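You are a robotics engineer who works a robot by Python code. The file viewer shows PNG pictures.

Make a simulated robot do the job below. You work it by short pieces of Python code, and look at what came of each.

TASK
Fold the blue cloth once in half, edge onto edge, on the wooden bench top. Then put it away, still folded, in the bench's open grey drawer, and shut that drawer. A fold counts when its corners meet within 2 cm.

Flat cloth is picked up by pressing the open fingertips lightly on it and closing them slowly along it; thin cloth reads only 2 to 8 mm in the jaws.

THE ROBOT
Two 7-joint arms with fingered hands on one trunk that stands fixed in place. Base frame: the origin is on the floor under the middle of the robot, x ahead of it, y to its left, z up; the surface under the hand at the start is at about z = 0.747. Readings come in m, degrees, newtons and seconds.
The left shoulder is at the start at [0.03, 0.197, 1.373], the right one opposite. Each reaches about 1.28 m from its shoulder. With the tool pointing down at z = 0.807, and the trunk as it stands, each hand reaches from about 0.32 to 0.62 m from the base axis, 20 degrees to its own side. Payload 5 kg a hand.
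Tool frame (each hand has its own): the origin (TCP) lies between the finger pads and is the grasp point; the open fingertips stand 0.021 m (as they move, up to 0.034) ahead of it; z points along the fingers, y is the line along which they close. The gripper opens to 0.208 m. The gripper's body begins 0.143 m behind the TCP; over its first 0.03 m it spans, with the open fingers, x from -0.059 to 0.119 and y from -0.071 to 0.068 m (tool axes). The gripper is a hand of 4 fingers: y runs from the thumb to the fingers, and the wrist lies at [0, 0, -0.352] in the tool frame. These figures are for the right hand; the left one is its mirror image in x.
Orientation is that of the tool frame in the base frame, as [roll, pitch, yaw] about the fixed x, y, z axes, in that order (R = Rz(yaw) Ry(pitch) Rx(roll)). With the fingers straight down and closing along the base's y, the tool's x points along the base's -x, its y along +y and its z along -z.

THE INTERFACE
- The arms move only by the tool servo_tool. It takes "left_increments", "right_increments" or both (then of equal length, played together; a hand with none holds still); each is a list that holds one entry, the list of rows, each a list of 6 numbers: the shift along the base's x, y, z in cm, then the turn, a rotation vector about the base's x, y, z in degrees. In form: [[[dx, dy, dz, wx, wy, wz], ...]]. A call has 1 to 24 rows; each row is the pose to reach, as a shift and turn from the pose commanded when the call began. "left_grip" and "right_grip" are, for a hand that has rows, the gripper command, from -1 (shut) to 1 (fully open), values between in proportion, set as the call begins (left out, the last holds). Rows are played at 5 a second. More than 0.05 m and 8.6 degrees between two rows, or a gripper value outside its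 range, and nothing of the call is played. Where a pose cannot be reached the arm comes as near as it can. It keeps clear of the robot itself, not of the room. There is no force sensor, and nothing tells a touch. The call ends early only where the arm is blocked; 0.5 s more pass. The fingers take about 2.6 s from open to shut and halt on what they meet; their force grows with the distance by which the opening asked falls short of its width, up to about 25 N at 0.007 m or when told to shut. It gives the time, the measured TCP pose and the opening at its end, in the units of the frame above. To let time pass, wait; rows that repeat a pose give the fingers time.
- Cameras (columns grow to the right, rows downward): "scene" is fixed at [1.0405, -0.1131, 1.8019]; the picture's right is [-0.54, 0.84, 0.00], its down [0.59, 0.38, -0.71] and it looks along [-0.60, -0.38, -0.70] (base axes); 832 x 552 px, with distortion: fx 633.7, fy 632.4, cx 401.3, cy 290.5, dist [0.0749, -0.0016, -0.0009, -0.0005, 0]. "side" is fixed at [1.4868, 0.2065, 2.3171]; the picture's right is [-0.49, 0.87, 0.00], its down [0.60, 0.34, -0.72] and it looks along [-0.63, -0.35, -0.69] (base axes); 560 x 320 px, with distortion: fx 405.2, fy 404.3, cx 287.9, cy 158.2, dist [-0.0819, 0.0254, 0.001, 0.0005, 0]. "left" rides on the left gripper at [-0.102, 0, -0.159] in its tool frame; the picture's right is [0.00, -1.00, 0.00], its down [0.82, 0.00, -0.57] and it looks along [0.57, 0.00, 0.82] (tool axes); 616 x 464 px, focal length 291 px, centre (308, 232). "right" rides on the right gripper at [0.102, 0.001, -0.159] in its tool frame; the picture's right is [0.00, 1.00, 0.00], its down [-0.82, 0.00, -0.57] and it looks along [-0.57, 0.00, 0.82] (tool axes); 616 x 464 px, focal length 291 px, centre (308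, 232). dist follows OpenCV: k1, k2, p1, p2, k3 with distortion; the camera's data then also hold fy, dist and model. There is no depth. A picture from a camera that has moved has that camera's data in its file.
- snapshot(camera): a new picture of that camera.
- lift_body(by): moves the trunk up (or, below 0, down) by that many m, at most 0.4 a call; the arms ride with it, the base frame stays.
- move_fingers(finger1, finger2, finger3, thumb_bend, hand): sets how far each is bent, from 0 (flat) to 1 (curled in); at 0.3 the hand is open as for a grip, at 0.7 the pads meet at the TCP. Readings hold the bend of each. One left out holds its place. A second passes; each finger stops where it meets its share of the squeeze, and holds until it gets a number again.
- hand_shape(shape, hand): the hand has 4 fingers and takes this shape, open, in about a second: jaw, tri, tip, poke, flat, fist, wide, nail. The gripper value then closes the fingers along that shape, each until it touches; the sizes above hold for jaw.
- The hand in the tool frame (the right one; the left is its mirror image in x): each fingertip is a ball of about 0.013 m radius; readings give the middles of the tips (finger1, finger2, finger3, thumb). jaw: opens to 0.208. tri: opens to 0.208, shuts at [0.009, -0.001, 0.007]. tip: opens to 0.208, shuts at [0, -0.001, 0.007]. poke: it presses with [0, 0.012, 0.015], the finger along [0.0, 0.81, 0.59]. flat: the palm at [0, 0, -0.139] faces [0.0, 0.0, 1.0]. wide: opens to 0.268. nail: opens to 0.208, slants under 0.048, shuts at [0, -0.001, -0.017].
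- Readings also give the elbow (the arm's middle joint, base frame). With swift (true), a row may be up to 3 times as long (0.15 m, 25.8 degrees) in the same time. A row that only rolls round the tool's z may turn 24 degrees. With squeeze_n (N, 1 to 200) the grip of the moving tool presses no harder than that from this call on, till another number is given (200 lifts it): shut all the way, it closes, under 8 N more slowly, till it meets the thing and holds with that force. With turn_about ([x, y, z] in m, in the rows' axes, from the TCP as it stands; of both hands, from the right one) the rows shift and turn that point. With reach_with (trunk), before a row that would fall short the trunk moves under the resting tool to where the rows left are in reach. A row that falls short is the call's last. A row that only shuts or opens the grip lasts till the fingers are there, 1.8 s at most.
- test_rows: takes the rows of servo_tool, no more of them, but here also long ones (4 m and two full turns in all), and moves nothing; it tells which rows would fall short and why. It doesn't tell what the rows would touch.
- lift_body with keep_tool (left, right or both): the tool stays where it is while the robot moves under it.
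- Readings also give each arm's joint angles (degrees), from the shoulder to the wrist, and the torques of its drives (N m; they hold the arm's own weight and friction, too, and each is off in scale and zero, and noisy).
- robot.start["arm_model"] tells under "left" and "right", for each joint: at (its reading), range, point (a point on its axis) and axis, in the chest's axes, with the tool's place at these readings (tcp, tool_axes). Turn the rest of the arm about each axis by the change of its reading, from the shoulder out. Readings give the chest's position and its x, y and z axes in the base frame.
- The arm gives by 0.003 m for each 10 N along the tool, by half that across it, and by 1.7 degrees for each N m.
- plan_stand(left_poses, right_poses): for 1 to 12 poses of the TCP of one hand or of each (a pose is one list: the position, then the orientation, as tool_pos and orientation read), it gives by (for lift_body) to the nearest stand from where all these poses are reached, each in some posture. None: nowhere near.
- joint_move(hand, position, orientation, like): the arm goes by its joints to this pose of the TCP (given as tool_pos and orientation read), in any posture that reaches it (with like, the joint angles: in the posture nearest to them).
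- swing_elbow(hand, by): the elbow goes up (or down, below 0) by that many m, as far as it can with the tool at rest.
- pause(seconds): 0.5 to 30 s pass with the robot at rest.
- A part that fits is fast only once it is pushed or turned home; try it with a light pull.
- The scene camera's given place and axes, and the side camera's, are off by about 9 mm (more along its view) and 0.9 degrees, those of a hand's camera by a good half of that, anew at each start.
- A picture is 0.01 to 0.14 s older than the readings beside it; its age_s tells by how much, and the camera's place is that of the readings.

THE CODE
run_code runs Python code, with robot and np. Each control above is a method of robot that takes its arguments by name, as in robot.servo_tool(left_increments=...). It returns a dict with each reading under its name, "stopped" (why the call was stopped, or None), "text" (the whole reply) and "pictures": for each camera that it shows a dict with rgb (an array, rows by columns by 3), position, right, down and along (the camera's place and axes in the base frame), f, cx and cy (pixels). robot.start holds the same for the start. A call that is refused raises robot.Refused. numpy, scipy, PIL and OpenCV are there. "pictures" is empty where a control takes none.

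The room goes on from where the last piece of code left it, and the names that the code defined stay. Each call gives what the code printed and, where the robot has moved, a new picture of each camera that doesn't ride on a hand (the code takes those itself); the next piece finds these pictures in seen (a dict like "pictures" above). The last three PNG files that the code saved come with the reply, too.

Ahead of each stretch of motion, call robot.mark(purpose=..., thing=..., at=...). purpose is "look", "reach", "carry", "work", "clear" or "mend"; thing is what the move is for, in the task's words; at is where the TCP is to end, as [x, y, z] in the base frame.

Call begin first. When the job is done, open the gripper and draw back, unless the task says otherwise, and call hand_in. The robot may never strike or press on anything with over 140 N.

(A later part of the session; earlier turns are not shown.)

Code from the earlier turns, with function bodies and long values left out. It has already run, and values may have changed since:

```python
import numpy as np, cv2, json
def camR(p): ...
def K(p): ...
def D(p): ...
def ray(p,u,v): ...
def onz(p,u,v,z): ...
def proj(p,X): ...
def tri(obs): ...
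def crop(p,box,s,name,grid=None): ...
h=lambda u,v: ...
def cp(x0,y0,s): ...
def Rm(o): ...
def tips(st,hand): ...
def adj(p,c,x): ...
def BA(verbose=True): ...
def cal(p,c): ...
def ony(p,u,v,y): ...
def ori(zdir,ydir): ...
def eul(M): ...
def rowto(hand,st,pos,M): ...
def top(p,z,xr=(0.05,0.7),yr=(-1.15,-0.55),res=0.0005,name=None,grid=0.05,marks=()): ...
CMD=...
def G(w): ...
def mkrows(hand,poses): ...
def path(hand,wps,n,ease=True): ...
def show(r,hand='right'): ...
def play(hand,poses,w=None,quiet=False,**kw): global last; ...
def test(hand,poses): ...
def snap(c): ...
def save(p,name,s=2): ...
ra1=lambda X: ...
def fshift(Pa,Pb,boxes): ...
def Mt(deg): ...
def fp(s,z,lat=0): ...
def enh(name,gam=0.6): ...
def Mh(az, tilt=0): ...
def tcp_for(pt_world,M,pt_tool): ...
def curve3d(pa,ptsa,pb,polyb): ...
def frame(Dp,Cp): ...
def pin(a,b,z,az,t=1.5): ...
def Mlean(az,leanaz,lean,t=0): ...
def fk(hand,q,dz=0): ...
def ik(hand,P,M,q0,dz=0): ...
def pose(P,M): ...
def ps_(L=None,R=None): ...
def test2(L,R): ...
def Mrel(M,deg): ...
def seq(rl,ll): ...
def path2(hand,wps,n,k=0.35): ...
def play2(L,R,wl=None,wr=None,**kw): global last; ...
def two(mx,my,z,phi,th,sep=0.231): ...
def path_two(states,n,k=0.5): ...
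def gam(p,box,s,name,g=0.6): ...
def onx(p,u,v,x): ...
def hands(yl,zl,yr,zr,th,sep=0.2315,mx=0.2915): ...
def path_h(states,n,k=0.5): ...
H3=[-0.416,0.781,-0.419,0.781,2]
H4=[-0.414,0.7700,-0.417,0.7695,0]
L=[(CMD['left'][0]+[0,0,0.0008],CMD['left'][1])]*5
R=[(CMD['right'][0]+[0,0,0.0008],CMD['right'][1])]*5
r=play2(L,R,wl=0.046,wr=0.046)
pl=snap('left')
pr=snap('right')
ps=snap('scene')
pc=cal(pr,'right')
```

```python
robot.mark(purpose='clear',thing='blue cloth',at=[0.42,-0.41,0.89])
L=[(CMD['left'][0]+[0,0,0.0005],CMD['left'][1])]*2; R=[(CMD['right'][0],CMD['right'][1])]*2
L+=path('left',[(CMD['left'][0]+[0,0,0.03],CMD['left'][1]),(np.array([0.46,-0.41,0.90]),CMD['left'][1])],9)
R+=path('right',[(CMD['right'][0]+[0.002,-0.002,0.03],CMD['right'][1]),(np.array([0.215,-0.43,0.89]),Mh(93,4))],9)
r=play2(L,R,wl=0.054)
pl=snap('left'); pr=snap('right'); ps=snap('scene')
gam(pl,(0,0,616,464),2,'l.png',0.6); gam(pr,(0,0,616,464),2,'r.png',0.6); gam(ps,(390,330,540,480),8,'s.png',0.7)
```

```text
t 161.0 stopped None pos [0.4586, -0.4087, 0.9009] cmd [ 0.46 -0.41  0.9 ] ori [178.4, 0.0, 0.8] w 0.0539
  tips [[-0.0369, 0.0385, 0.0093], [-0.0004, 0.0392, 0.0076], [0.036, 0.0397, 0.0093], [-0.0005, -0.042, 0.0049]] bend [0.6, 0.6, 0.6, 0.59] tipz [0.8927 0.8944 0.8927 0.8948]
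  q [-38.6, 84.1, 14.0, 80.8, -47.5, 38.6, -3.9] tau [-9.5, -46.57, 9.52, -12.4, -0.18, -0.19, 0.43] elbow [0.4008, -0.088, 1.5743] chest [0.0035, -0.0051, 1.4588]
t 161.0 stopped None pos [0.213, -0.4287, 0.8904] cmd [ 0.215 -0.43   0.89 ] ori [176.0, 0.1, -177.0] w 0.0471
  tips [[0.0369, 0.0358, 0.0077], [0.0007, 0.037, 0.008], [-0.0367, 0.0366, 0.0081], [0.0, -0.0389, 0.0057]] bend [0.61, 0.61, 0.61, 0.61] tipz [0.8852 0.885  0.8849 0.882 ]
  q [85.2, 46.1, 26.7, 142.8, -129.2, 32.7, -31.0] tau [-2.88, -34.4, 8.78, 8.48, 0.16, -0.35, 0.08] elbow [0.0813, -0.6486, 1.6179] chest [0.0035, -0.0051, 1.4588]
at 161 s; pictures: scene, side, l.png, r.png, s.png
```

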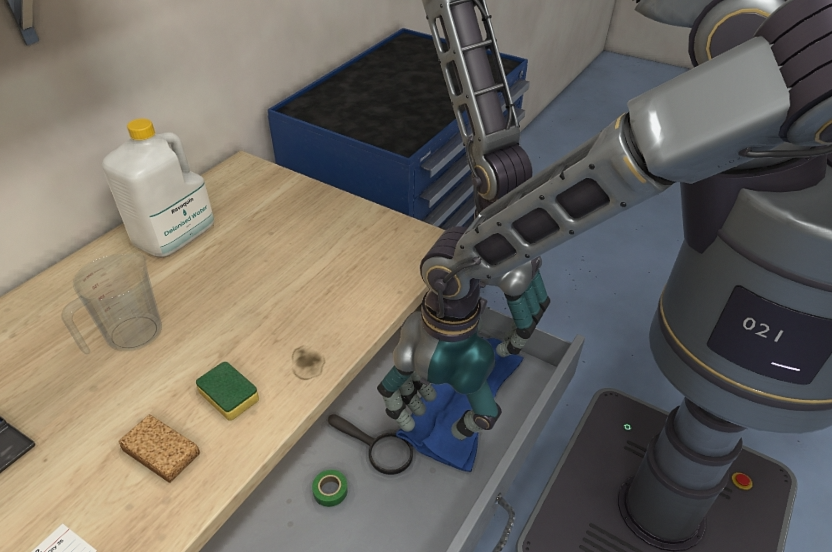

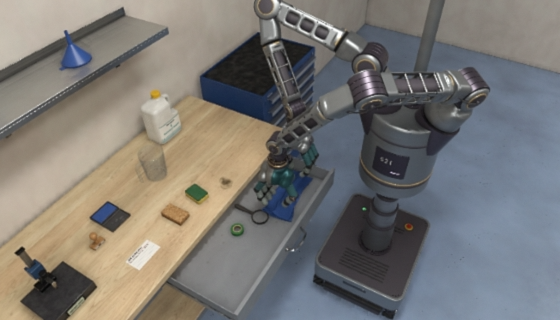

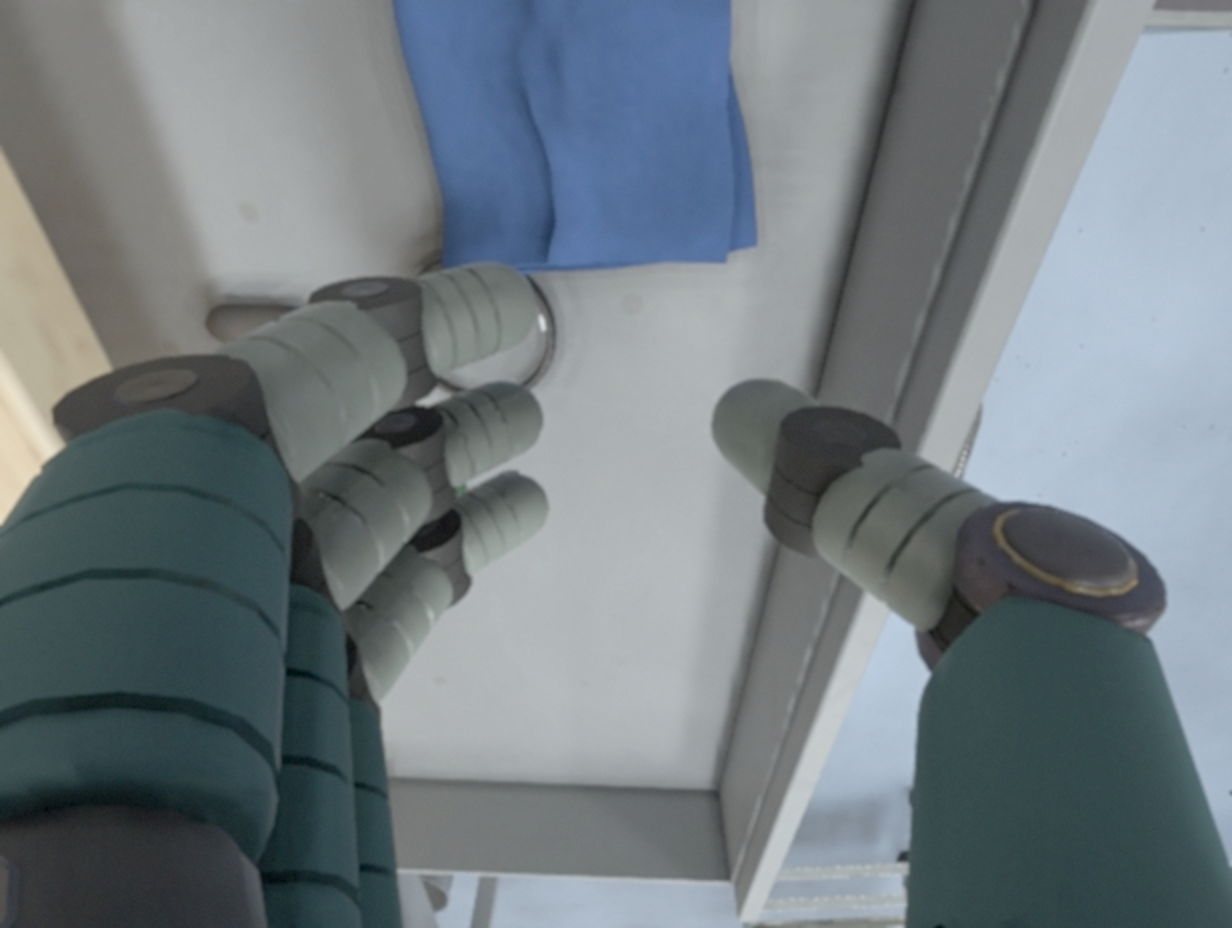

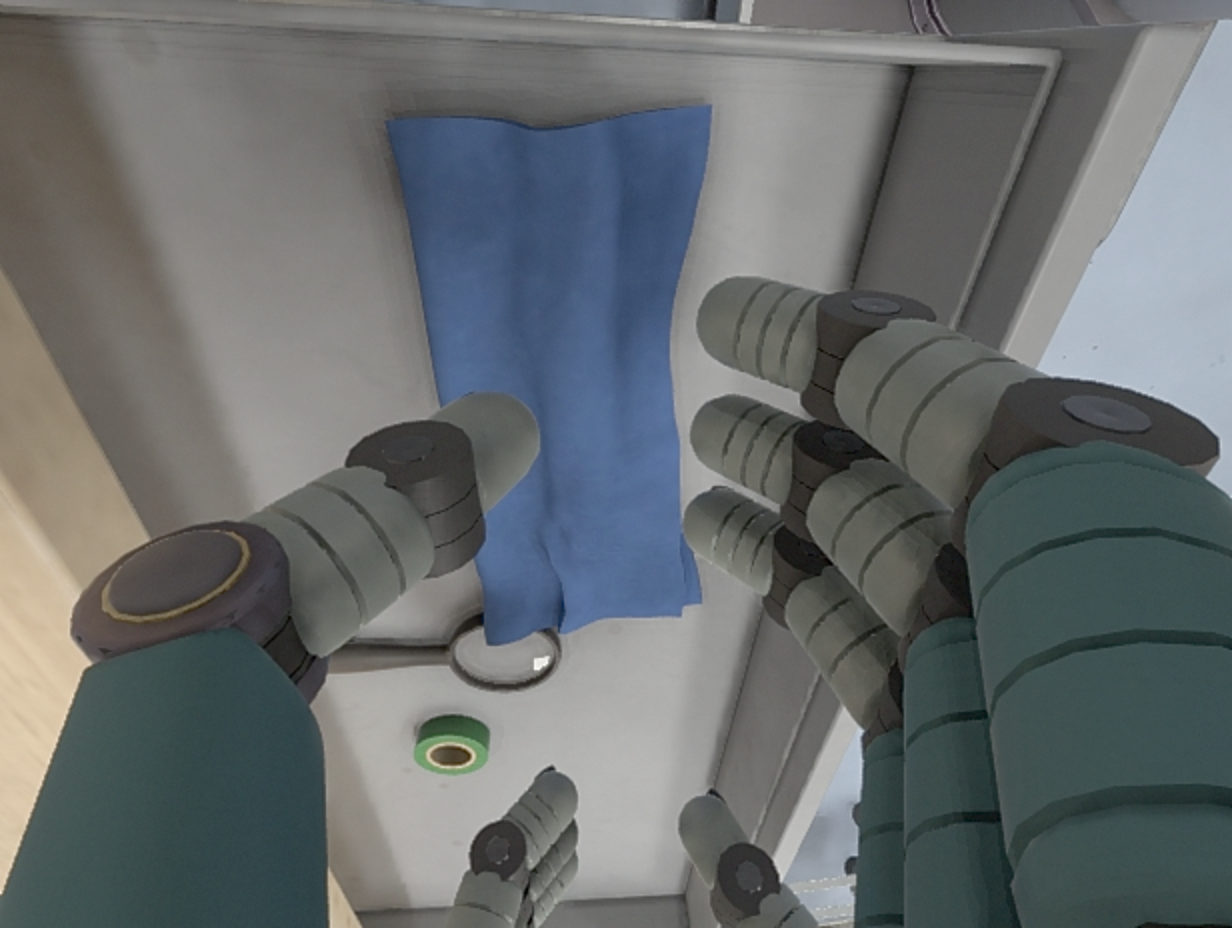

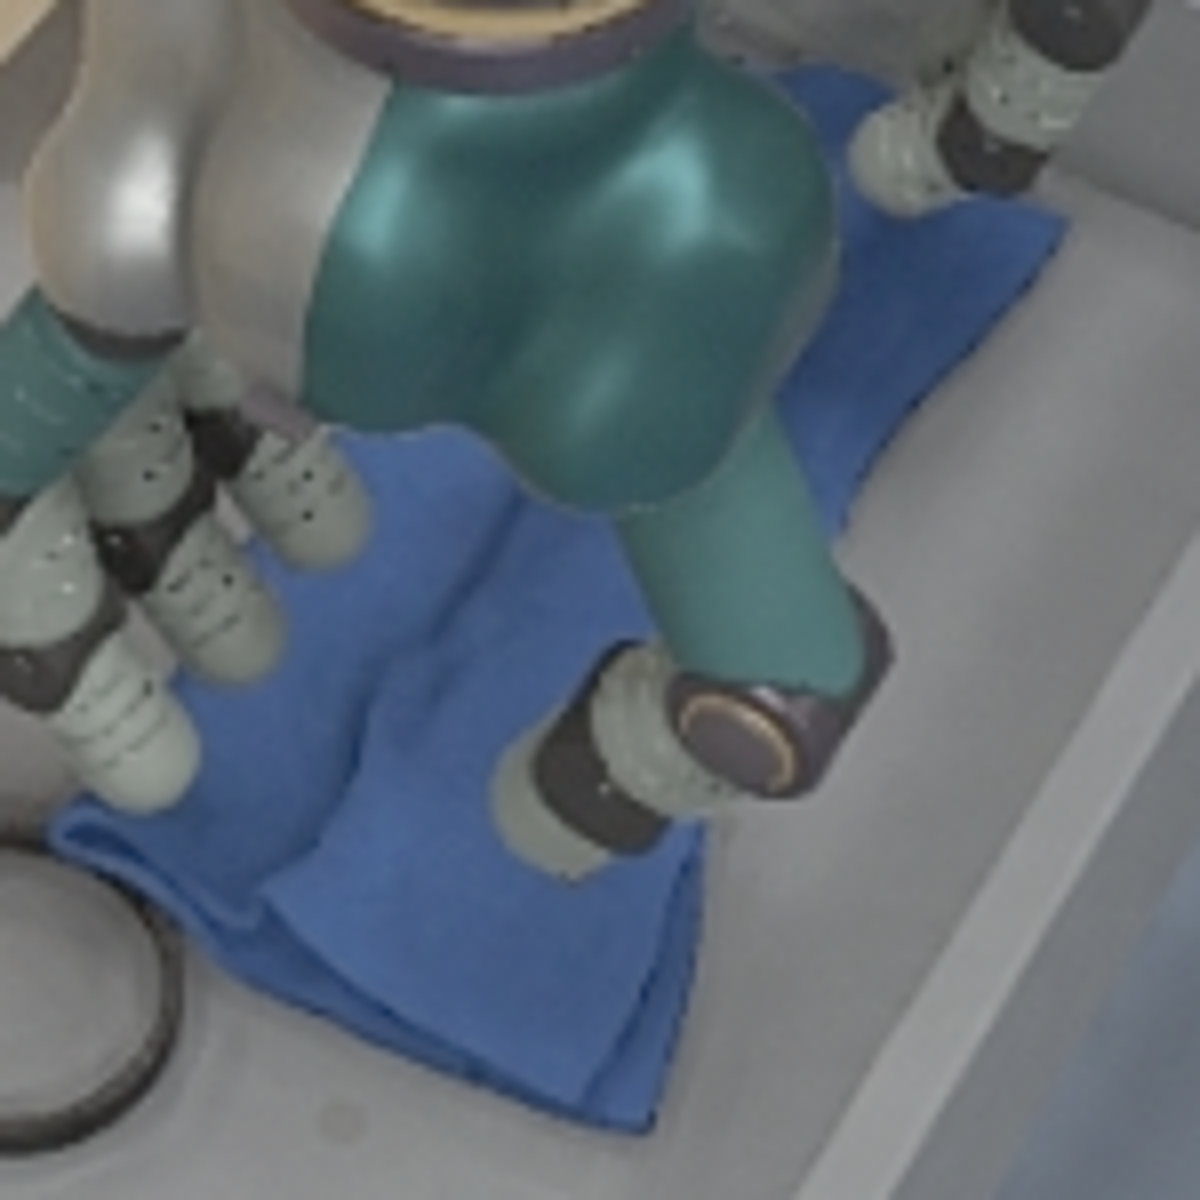

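```python
pc=cal(pr,'right'); sc=cal(ps,'scene'); s8=cp(390,330,8)
print('C',tri([(sc,*s8(652,1132)),(pc,*h(703,603))]),tri([(sc,*s8(652,1132)),(pl,*h(757,246))]))
print('A',tri([(sc,*s8(578,1098)),(pc,*h(681,616))]),tri([(sc,*s8(578,1098)),(pl,*h(726,262))]))
print('B',tri([(sc,*s8(1068,222)),(pc,*h(712,105))]))
print('left cam A,C',onz(pl,*h(726,262),0.758),onz(pl,*h(757,246),0.753))
top(pc,0.756,(0.10,0.52),(-0.56,-0.28),0.0003,'rt.png')
gam(pr,(180,35,370,110),7,'a.png',0.55); gam(ps,(495,340,535,385),22,'b.png',0.55)
pR1,pL1,pS1=pr,pl,ps
```

```text
C (array([ 0.4368, -0.347 ,  0.7552]), [0.0006, 0.0006]) (array([ 0.434 , -0.346 ,  0.7523]), [0.0025, 0.0025])
A (array([ 0.4424, -0.3637,  0.7622]), [0.0006, 0.0006]) (array([ 0.4402, -0.3622,  0.7603]), [0.0028, 0.0028])
B (array([ 0.1298, -0.384 ,  0.7523]), [0.0008, 0.0008])
left cam A,C [ 0.4397 -0.3593  0.758 ] [ 0.4327 -0.3439  0.753 ]
at 161 s; pictures: rt.png, a.png, b.png
```

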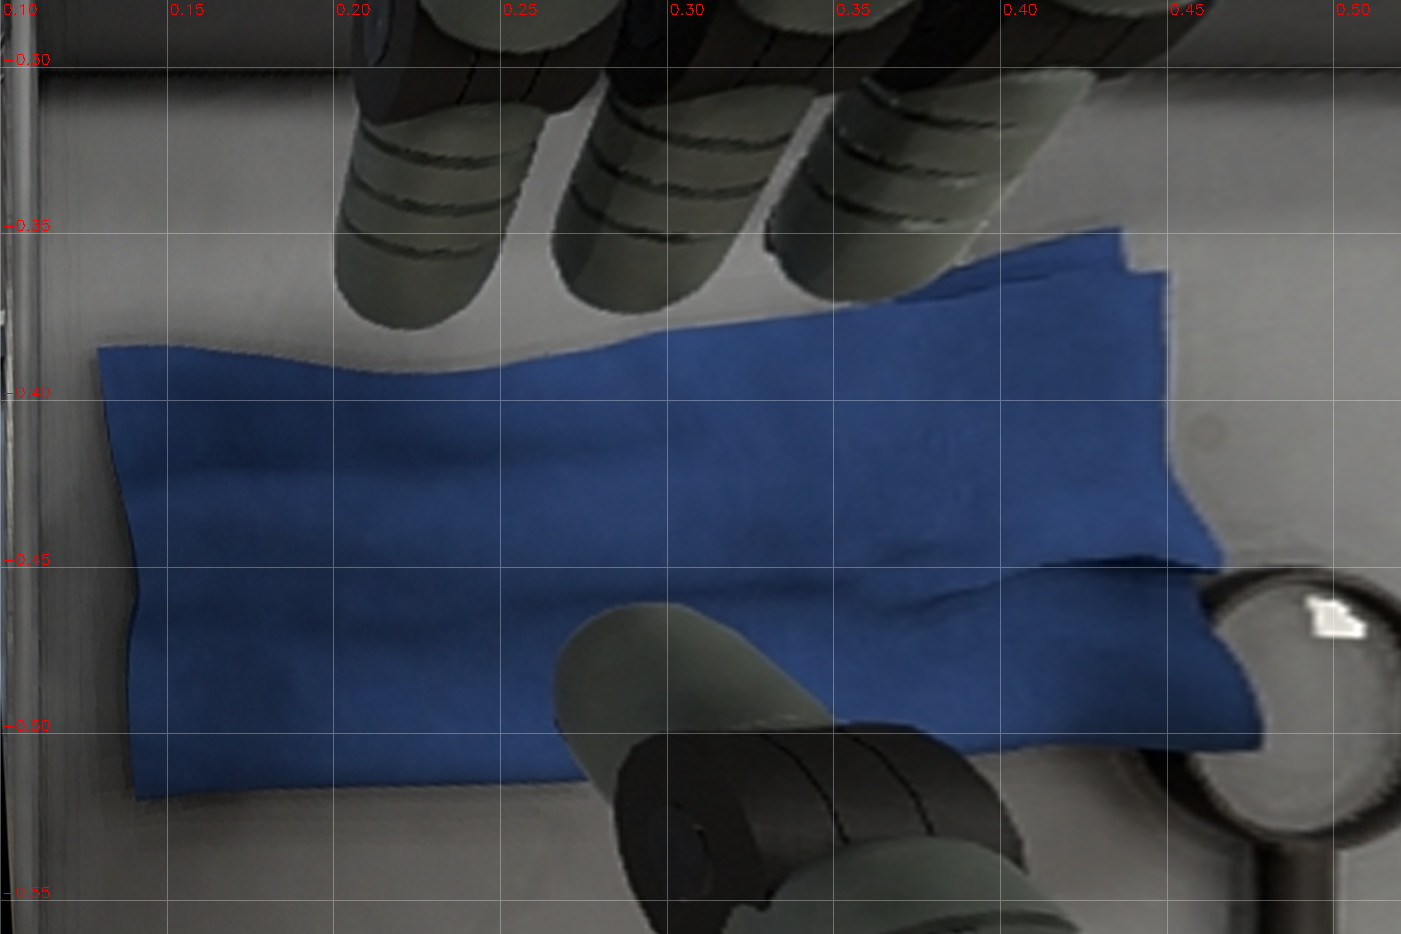

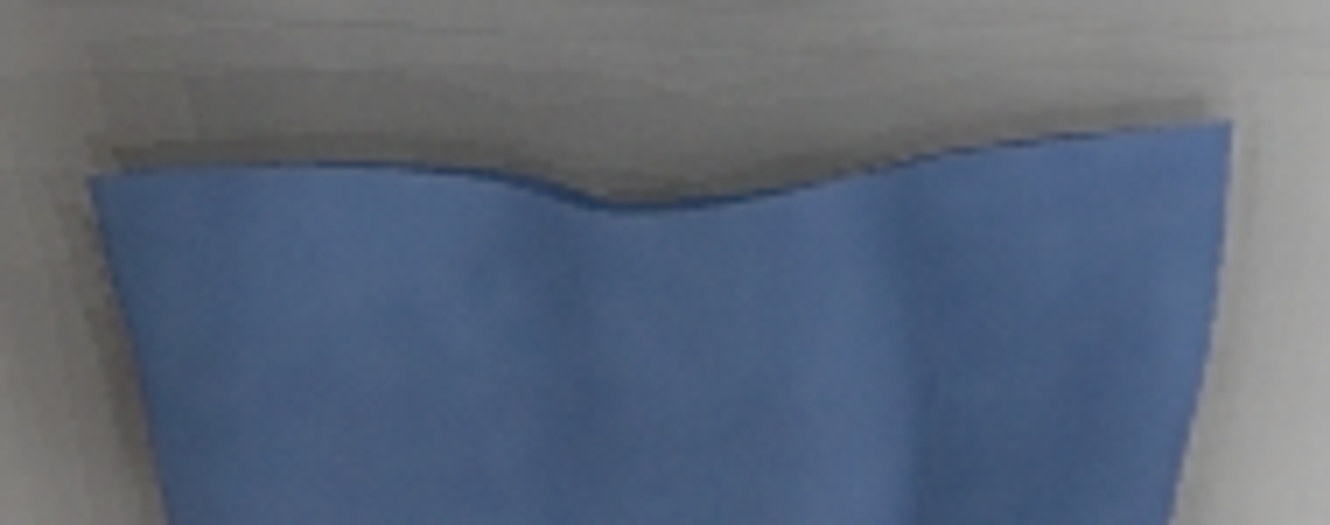

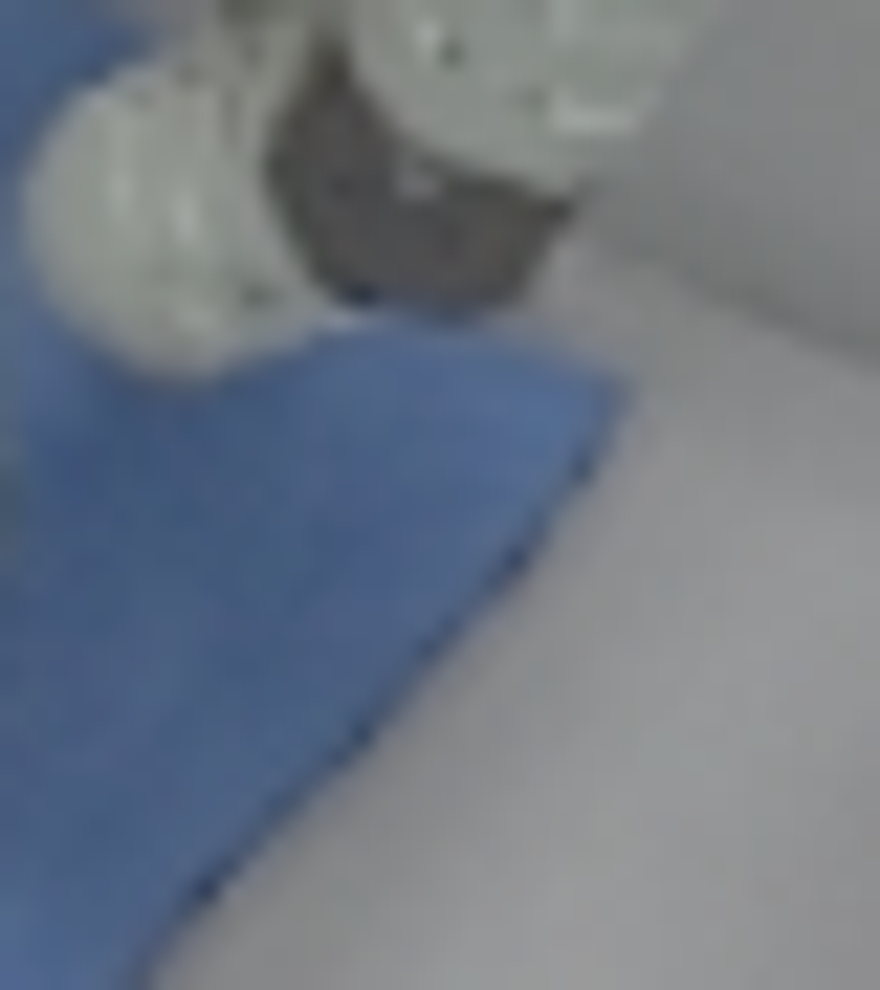

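```python
gL=np.array([0.3885,-0.4635,0.7713]); gR=np.array([0.177,-0.4785,0.7715])
ML=Mh(-87,1.8); MR=Mh(93,3.5)
L=path('left',[(gL+[0.015,0.008,0.06],ML),(gL+[0,0,0.028],ML)],9); R=path('right',[(gR+[0.008,0.008,0.06],MR),(gR+[0,0,0.028],MR)],9)
t=robot.test_rows(left_increments=[mkrows('left',L+[(gL,ML)])],right_increments=[mkrows('right',R+[(gR,MR)])])['text']; print(t)
if 'every row is in reach' in t:
    robot.mark(purpose='mend',thing='blue cloth',at=list(gL))
    r=play2(L,R,wl=0.044,wr=0.040)
    pl=snap('left'); pr=snap('right'); ps=snap('scene')
    TL=tips(r,'left'); TR=tips(r,'right'); print(TL,TR)
    gam(pr,(0,0,616,464),2,'r.png',0.6)
    top(cal(pr,'right'),0.757,(0.10,0.52),(-0.56,-0.28),0.0004,'rt.png',marks=np.r_[TL,TR])
    top(pl,0.757,(0.2,0.52),(-0.56,-0.28),0.0004,'lt.png',marks=TL)
```

```text
every row is in reach
left fingertips at the last pose, as now bent (base frame): [[0.352, -0.504, 0.764], [0.389, -0.502, 0.765], [0.426, -0.501, 0.764], [0.385, -0.421, 0.766]]
right fingertips at the last pose, as now bent (base frame): [[0.138, -0.441, 0.767], [0.175, -0.439, 0.767], [0.212, -0.438, 0.767], [0.179, -0.514, 0.764]]
t 163.2 stopped None pos [0.3874, -0.4624, 0.8006] cmd [ 0.3885 -0.4635  0.7993] ori [178.2, 0.0, 2.8] w 0.0443
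  tips [[-0.0373, 0.0349, 0.008], [-0.0001, 0.0351, 0.0085], [0.0369, 0.0349, 0.0076], [0.0002, -0.0369, 0.0059]] bend [0.62, 0.62, 0.62, 0.61] tipz [0.7937 0.7932 0.7941 0.7935]
  q [-45.3, 96.4, 12.9, 71.9, -48.3, 35.2, 3.6] tau [-7.37, -47.8, 7.78, -11.8, -0.32, -0.28, 0.29] elbow [0.3554, -0.1577, 1.4931] chest [0.0035, -0.0072, 1.4615]
t 163.2 stopped None pos [0.1763, -0.4755, 0.8006] cmd [ 0.177  -0.4785  0.7995] ori [176.4, -0.2, -176.9] w 0.0393
  tips [[0.0373, 0.0324, 0.0076], [-0.0001, 0.0322, 0.0089], [-0.0372, 0.0336, 0.0076], [0.0003, -0.0353, 0.0055]] bend [0.62, 0.62, 0.62, 0.62] tipz [0.7952 0.7937 0.795  0.7929]
  q [89.6, 55.7, 21.3, 132.4, -136.9, 30.9, -34.7] tau [-2.02, -36.88, 8.29, 8.56, 0.15, -0.02, 0.06] elbow [0.0516, -0.6695, 1.5402] chest [0.0035, -0.0072, 1.4615]
[[ 0.3519 -0.4993  0.7937]
 [ 0.389  -0.4977  0.7932]
 [ 0.426  -0.4957  0.7941]
 [ 0.3858 -0.4257  0.7935]] [[ 0.1373 -0.4448  0.7952]
 [ 0.1746 -0.4428  0.7937]
 [ 0.2116 -0.4395  0.795 ]
 [ 0.1779 -0.5104  0.7929]]
at 163 s; pictures: scene, side, r.png, rt.png, lt.png
```

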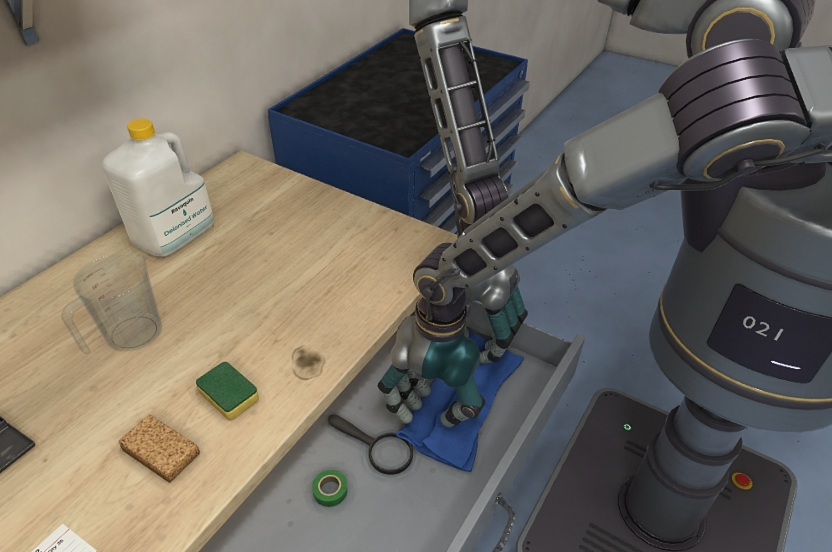

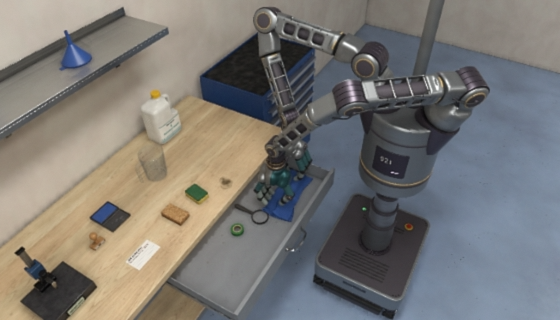

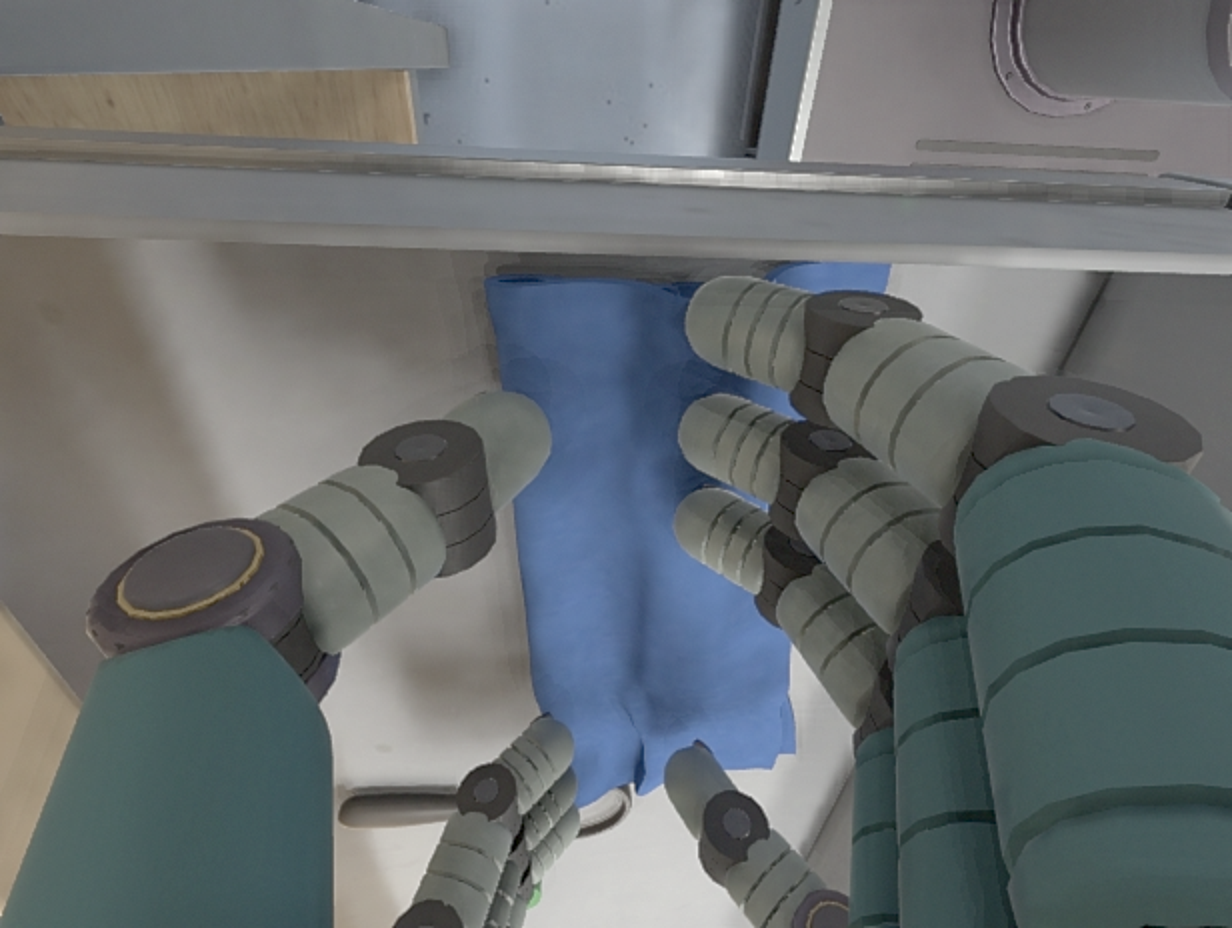

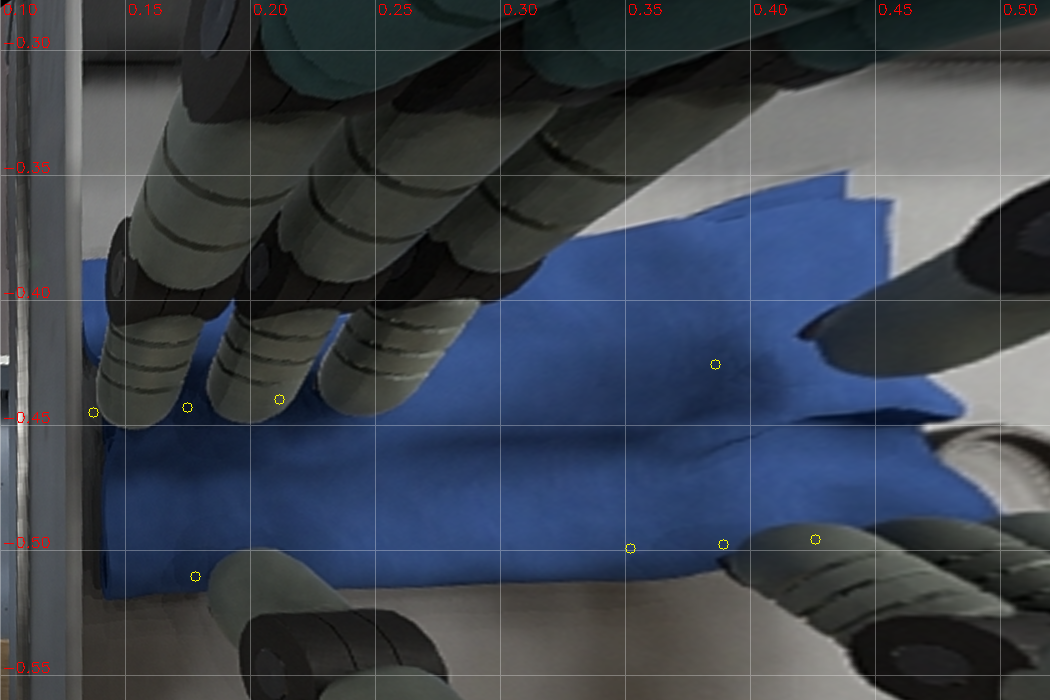

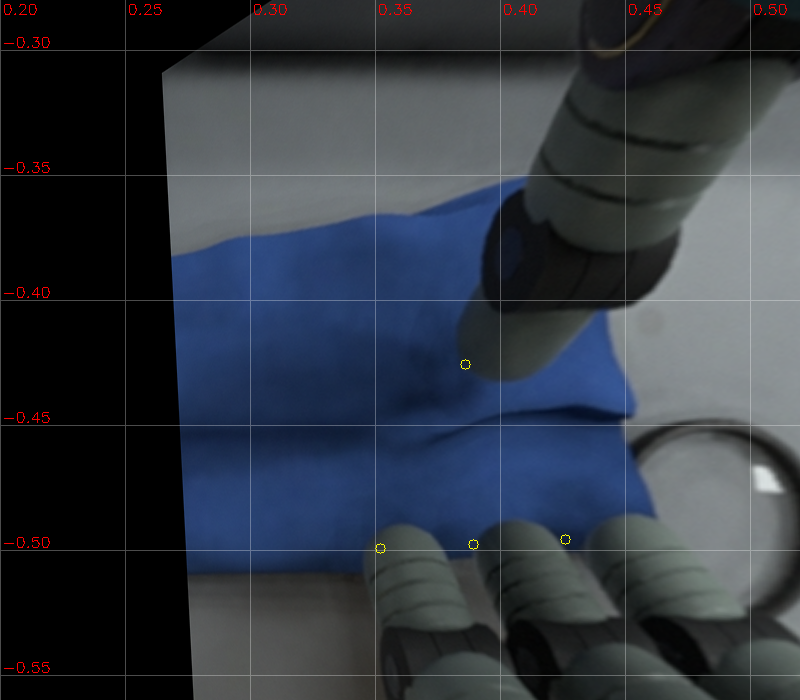

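```python
gL=np.array([0.3872,-0.4640,0.7713]); gR=np.array([0.178,-0.480,0.7715])
L=path('left',[(gL,ML)],6); R=path('right',[(gR,MR)],6)
robot.mark(purpose='mend',thing='blue cloth',at=list(gL))
r=play2(L,R)
pl=snap('left'); pr=snap('right'); ps=snap('scene')
gam(pl,(0,0,616,464),2,'l.png',0.6); gam(pr,(0,0,616,464),2,'r.png',0.6); gam(ps,(380,330,530,480),8,'s.png',0.7)
```

```text
t 164.8 stopped None pos [0.3872, -0.4632, 0.775] cmd [ 0.3872 -0.464   0.7713] ori [178.2, 0.1, 2.9] w 0.0445
  tips [[-0.0373, 0.0349, 0.008], [-0.0008, 0.0337, 0.0085], [0.0369, 0.0349, 0.0076], [0.0001, -0.0372, 0.0047]] bend [0.62, 0.62, 0.62, 0.61] tipz [0.7682 0.7676 0.7684 0.7691]
  q [-45.1, 99.4, 12.7, 68.6, -48.1, 35.3, 2.6] tau [-7.55, -43.59, 6.99, -11.73, -0.45, -0.79, 0.24] elbow [0.3528, -0.1604, 1.465] chest [0.0016, -0.0037, 1.4617]
t 164.8 stopped None pos [0.1779, -0.4763, 0.7757] cmd [ 0.178  -0.48    0.7715] ori [176.2, 0.0, -177.0] w 0.0401
  tips [[0.0364, 0.0319, 0.008], [-0.0001, 0.0331, 0.0092], [-0.0369, 0.0318, 0.0077], [0.0003, -0.0353, 0.0055]] bend [0.62, 0.63, 0.63, 0.62] tipz [0.7698 0.7687 0.7701 0.7679]
  q [90.2, 58.9, 21.1, 129.7, -137.5, 31.1, -35.8] tau [-1.01, -34.69, 6.35, 6.04, 0.09, 0.29, 0.0] elbow [0.0427, -0.6733, 1.5166] chest [0.0016, -0.0037, 1.4617]
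at 165 s; pictures: scene, side, l.png, r.png, s.png
```

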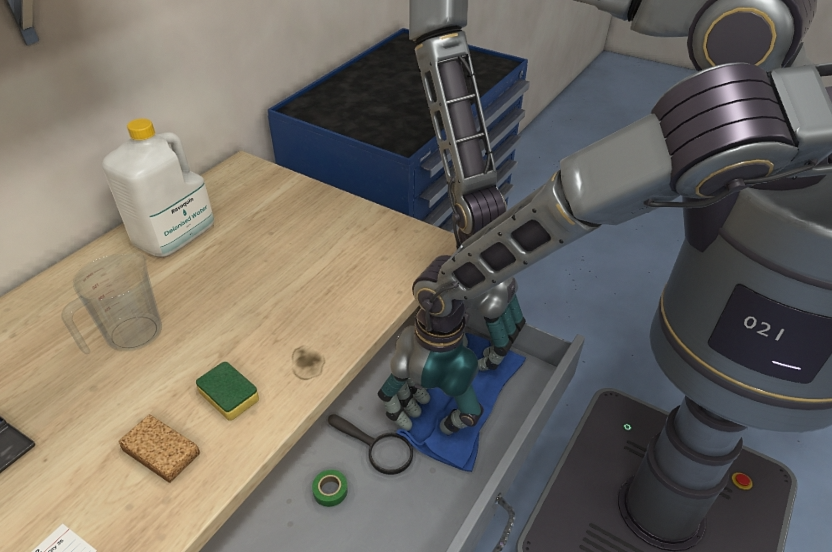

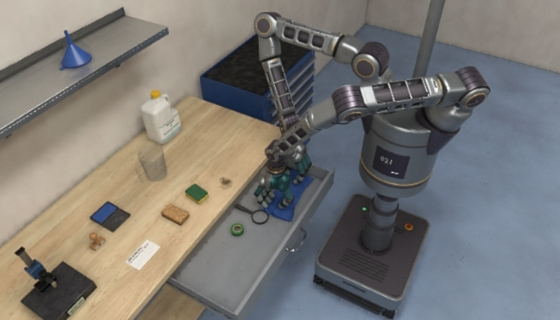

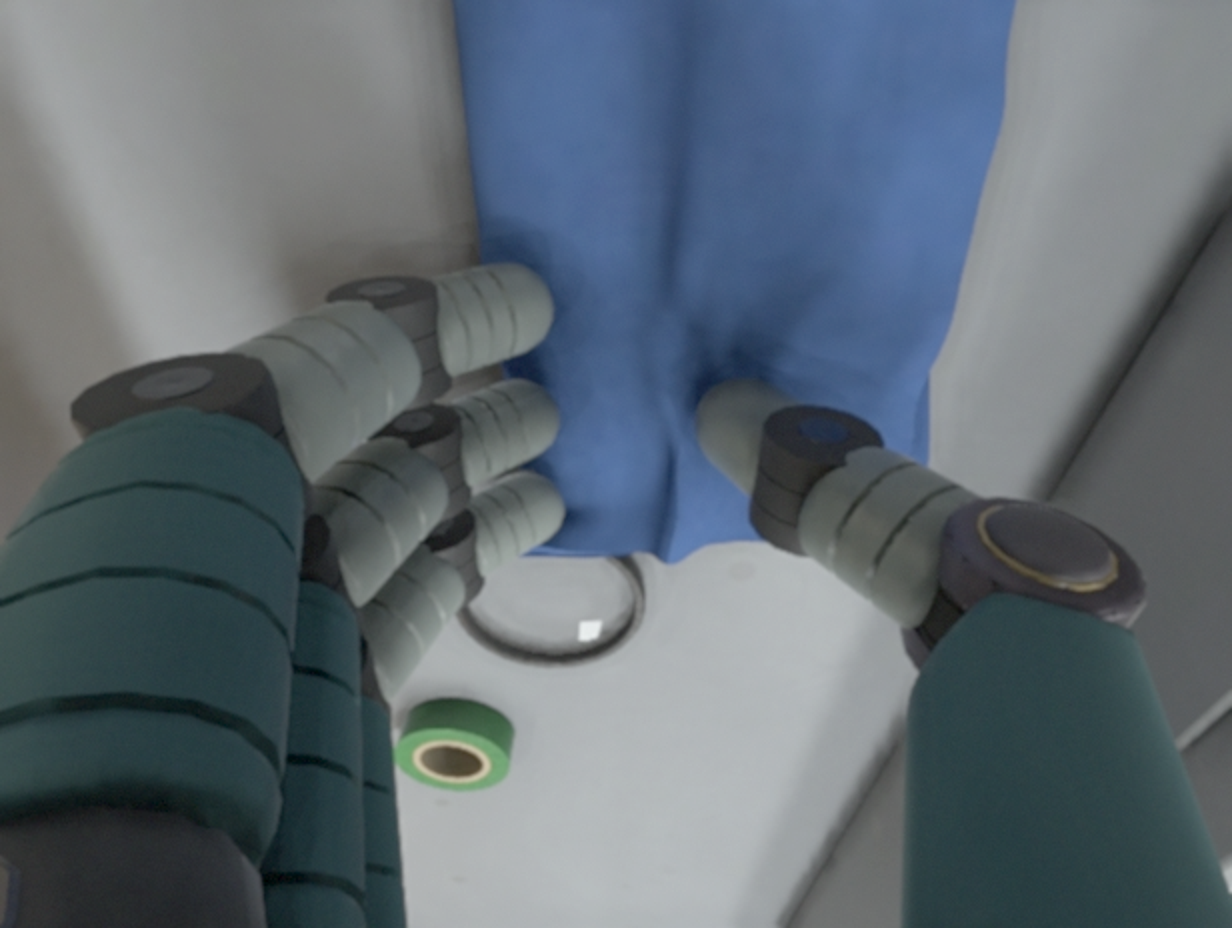

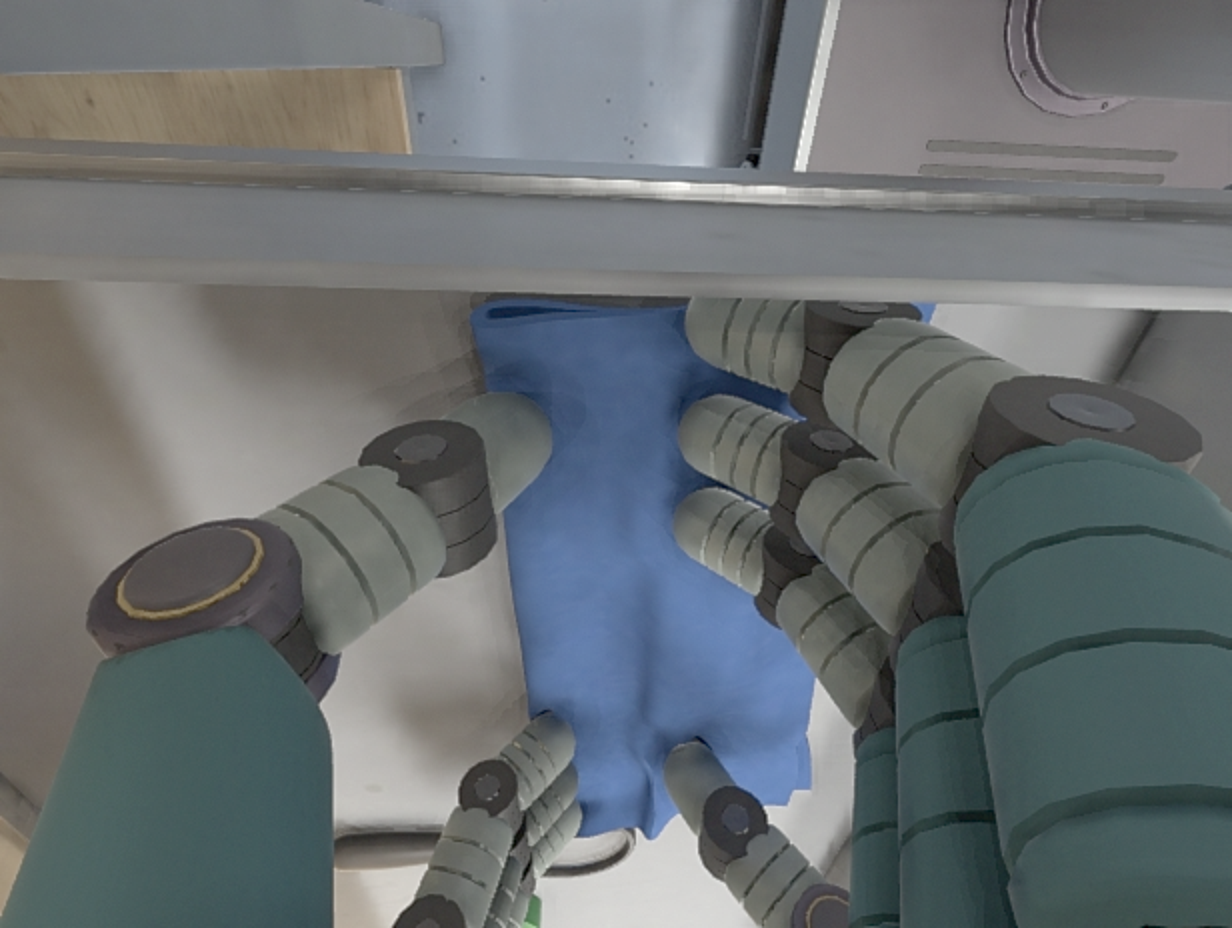

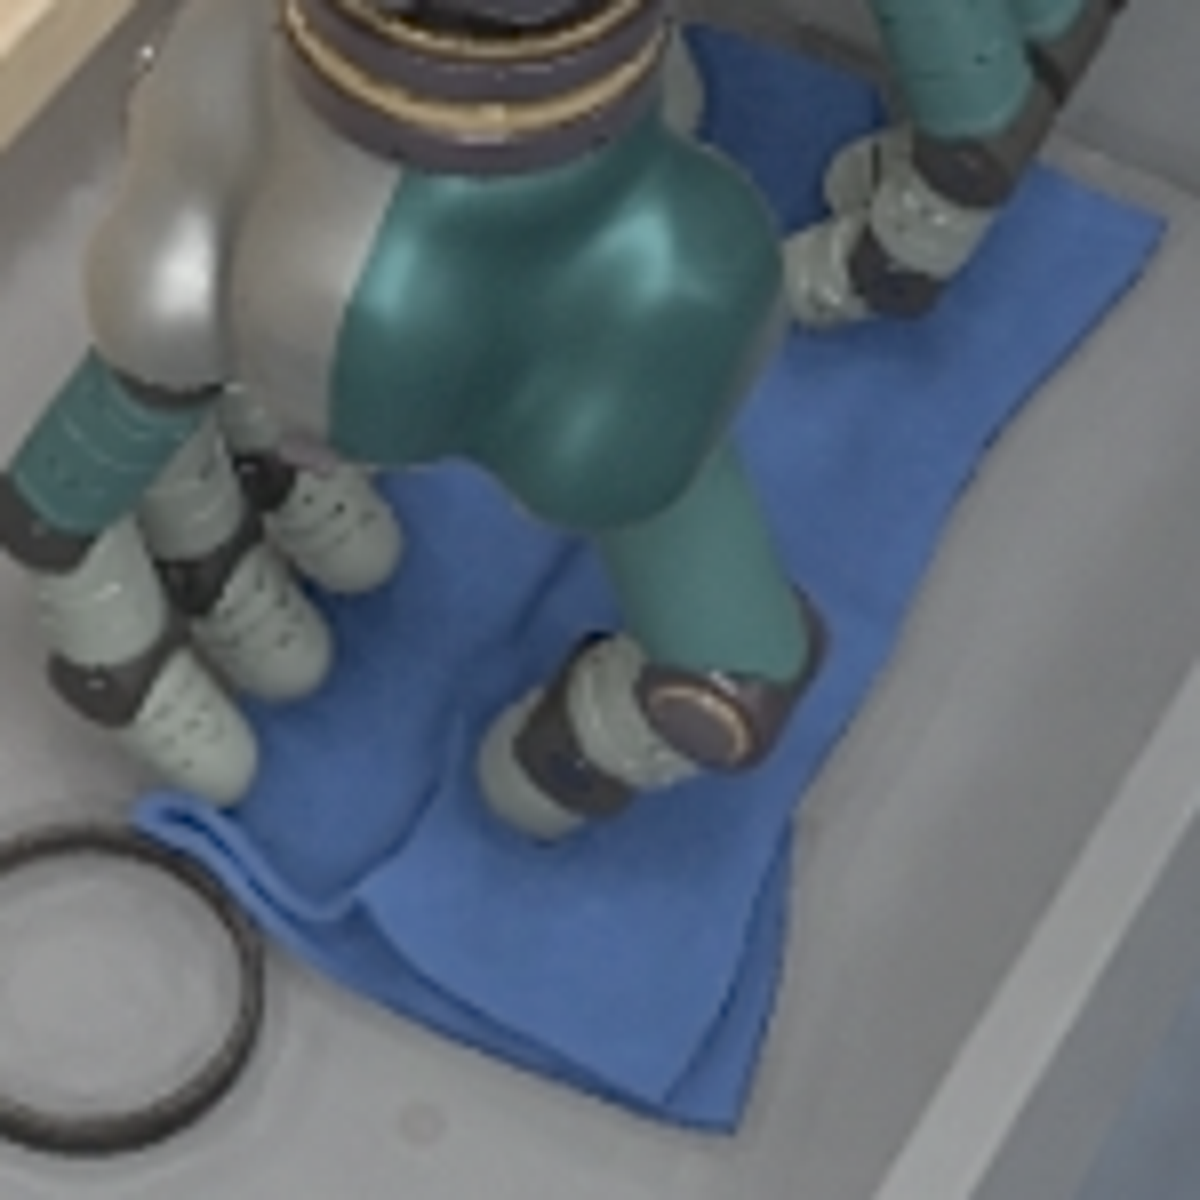

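```python
robot.mark(purpose='mend',thing='blue cloth',at=[0.387,-0.455,0.80])
L=[(CMD['left'][0],CMD['left'][1])]*6; R=[(CMD['right'][0]-[0,0,0.0005],CMD['right'][1])]*6
L+=path('left',[(CMD['left'][0]+[0,0.004,0.025],ML)],4); R+=path('right',[(CMD['right'][0]+[0,0.004,0.025],MR)],4)
r=play2(L,R,wl=0.002,wr=0.002,squeeze_n=18)
pl=snap('left'); pr=snap('right'); ps=snap('scene')
gam(pl,(0,0,616,464),2,'l.png',0.6); gam(pr,(0,0,616,464),2,'r.png',0.6); gam(ps,(380,330,530,480),8,'s.png',0.7)
```

```text
t 167.3 stopped None pos [0.3859, -0.4591, 0.7984] cmd [ 0.3872 -0.46    0.7963] ori [178.3, 0.1, 2.9] w 0.001
  tips [[-0.0371, 0.0017, 0.0066], [-0.0009, 0.0094, 0.0095], [0.0372, 0.0022, 0.0063], [0.0002, -0.019, 0.0044]] bend [0.73, 0.71, 0.73, 0.67] tipz [0.7919 0.7892 0.7921 0.7934]
  q [-45.3, 96.3, 12.5, 72.3, -48.0, 34.7, 3.6] tau [-7.28, -47.54, 8.03, -12.15, -0.51, -0.04, 0.28] elbow [0.3548, -0.1565, 1.4908] chest [0.0032, -0.0057, 1.461]
t 167.3 stopped None pos [0.1793, -0.4719, 0.796] cmd [ 0.178  -0.476   0.7965] ori [176.5, -0.1, -176.9] w 0.0012
  tips [[0.0368, 0.0063, 0.0075], [0.0001, 0.0205, 0.0093], [-0.0377, 0.0093, 0.0089], [0.0, -0.0181, 0.0055]] bend [0.72, 0.67, 0.71, 0.69] tipz [0.789  0.788  0.7876 0.7894]
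  q [90.0, 56.5, 21.9, 132.4, -137.0, 31.9, -34.9] tau [-2.16, -37.08, 7.13, 8.76, 0.44, 0.18, -0.04] elbow [0.0468, -0.6728, 1.5377] chest [0.0032, -0.0057, 1.461]
at 167 s; pictures: scene, side, l.png, r.png, s.png
```

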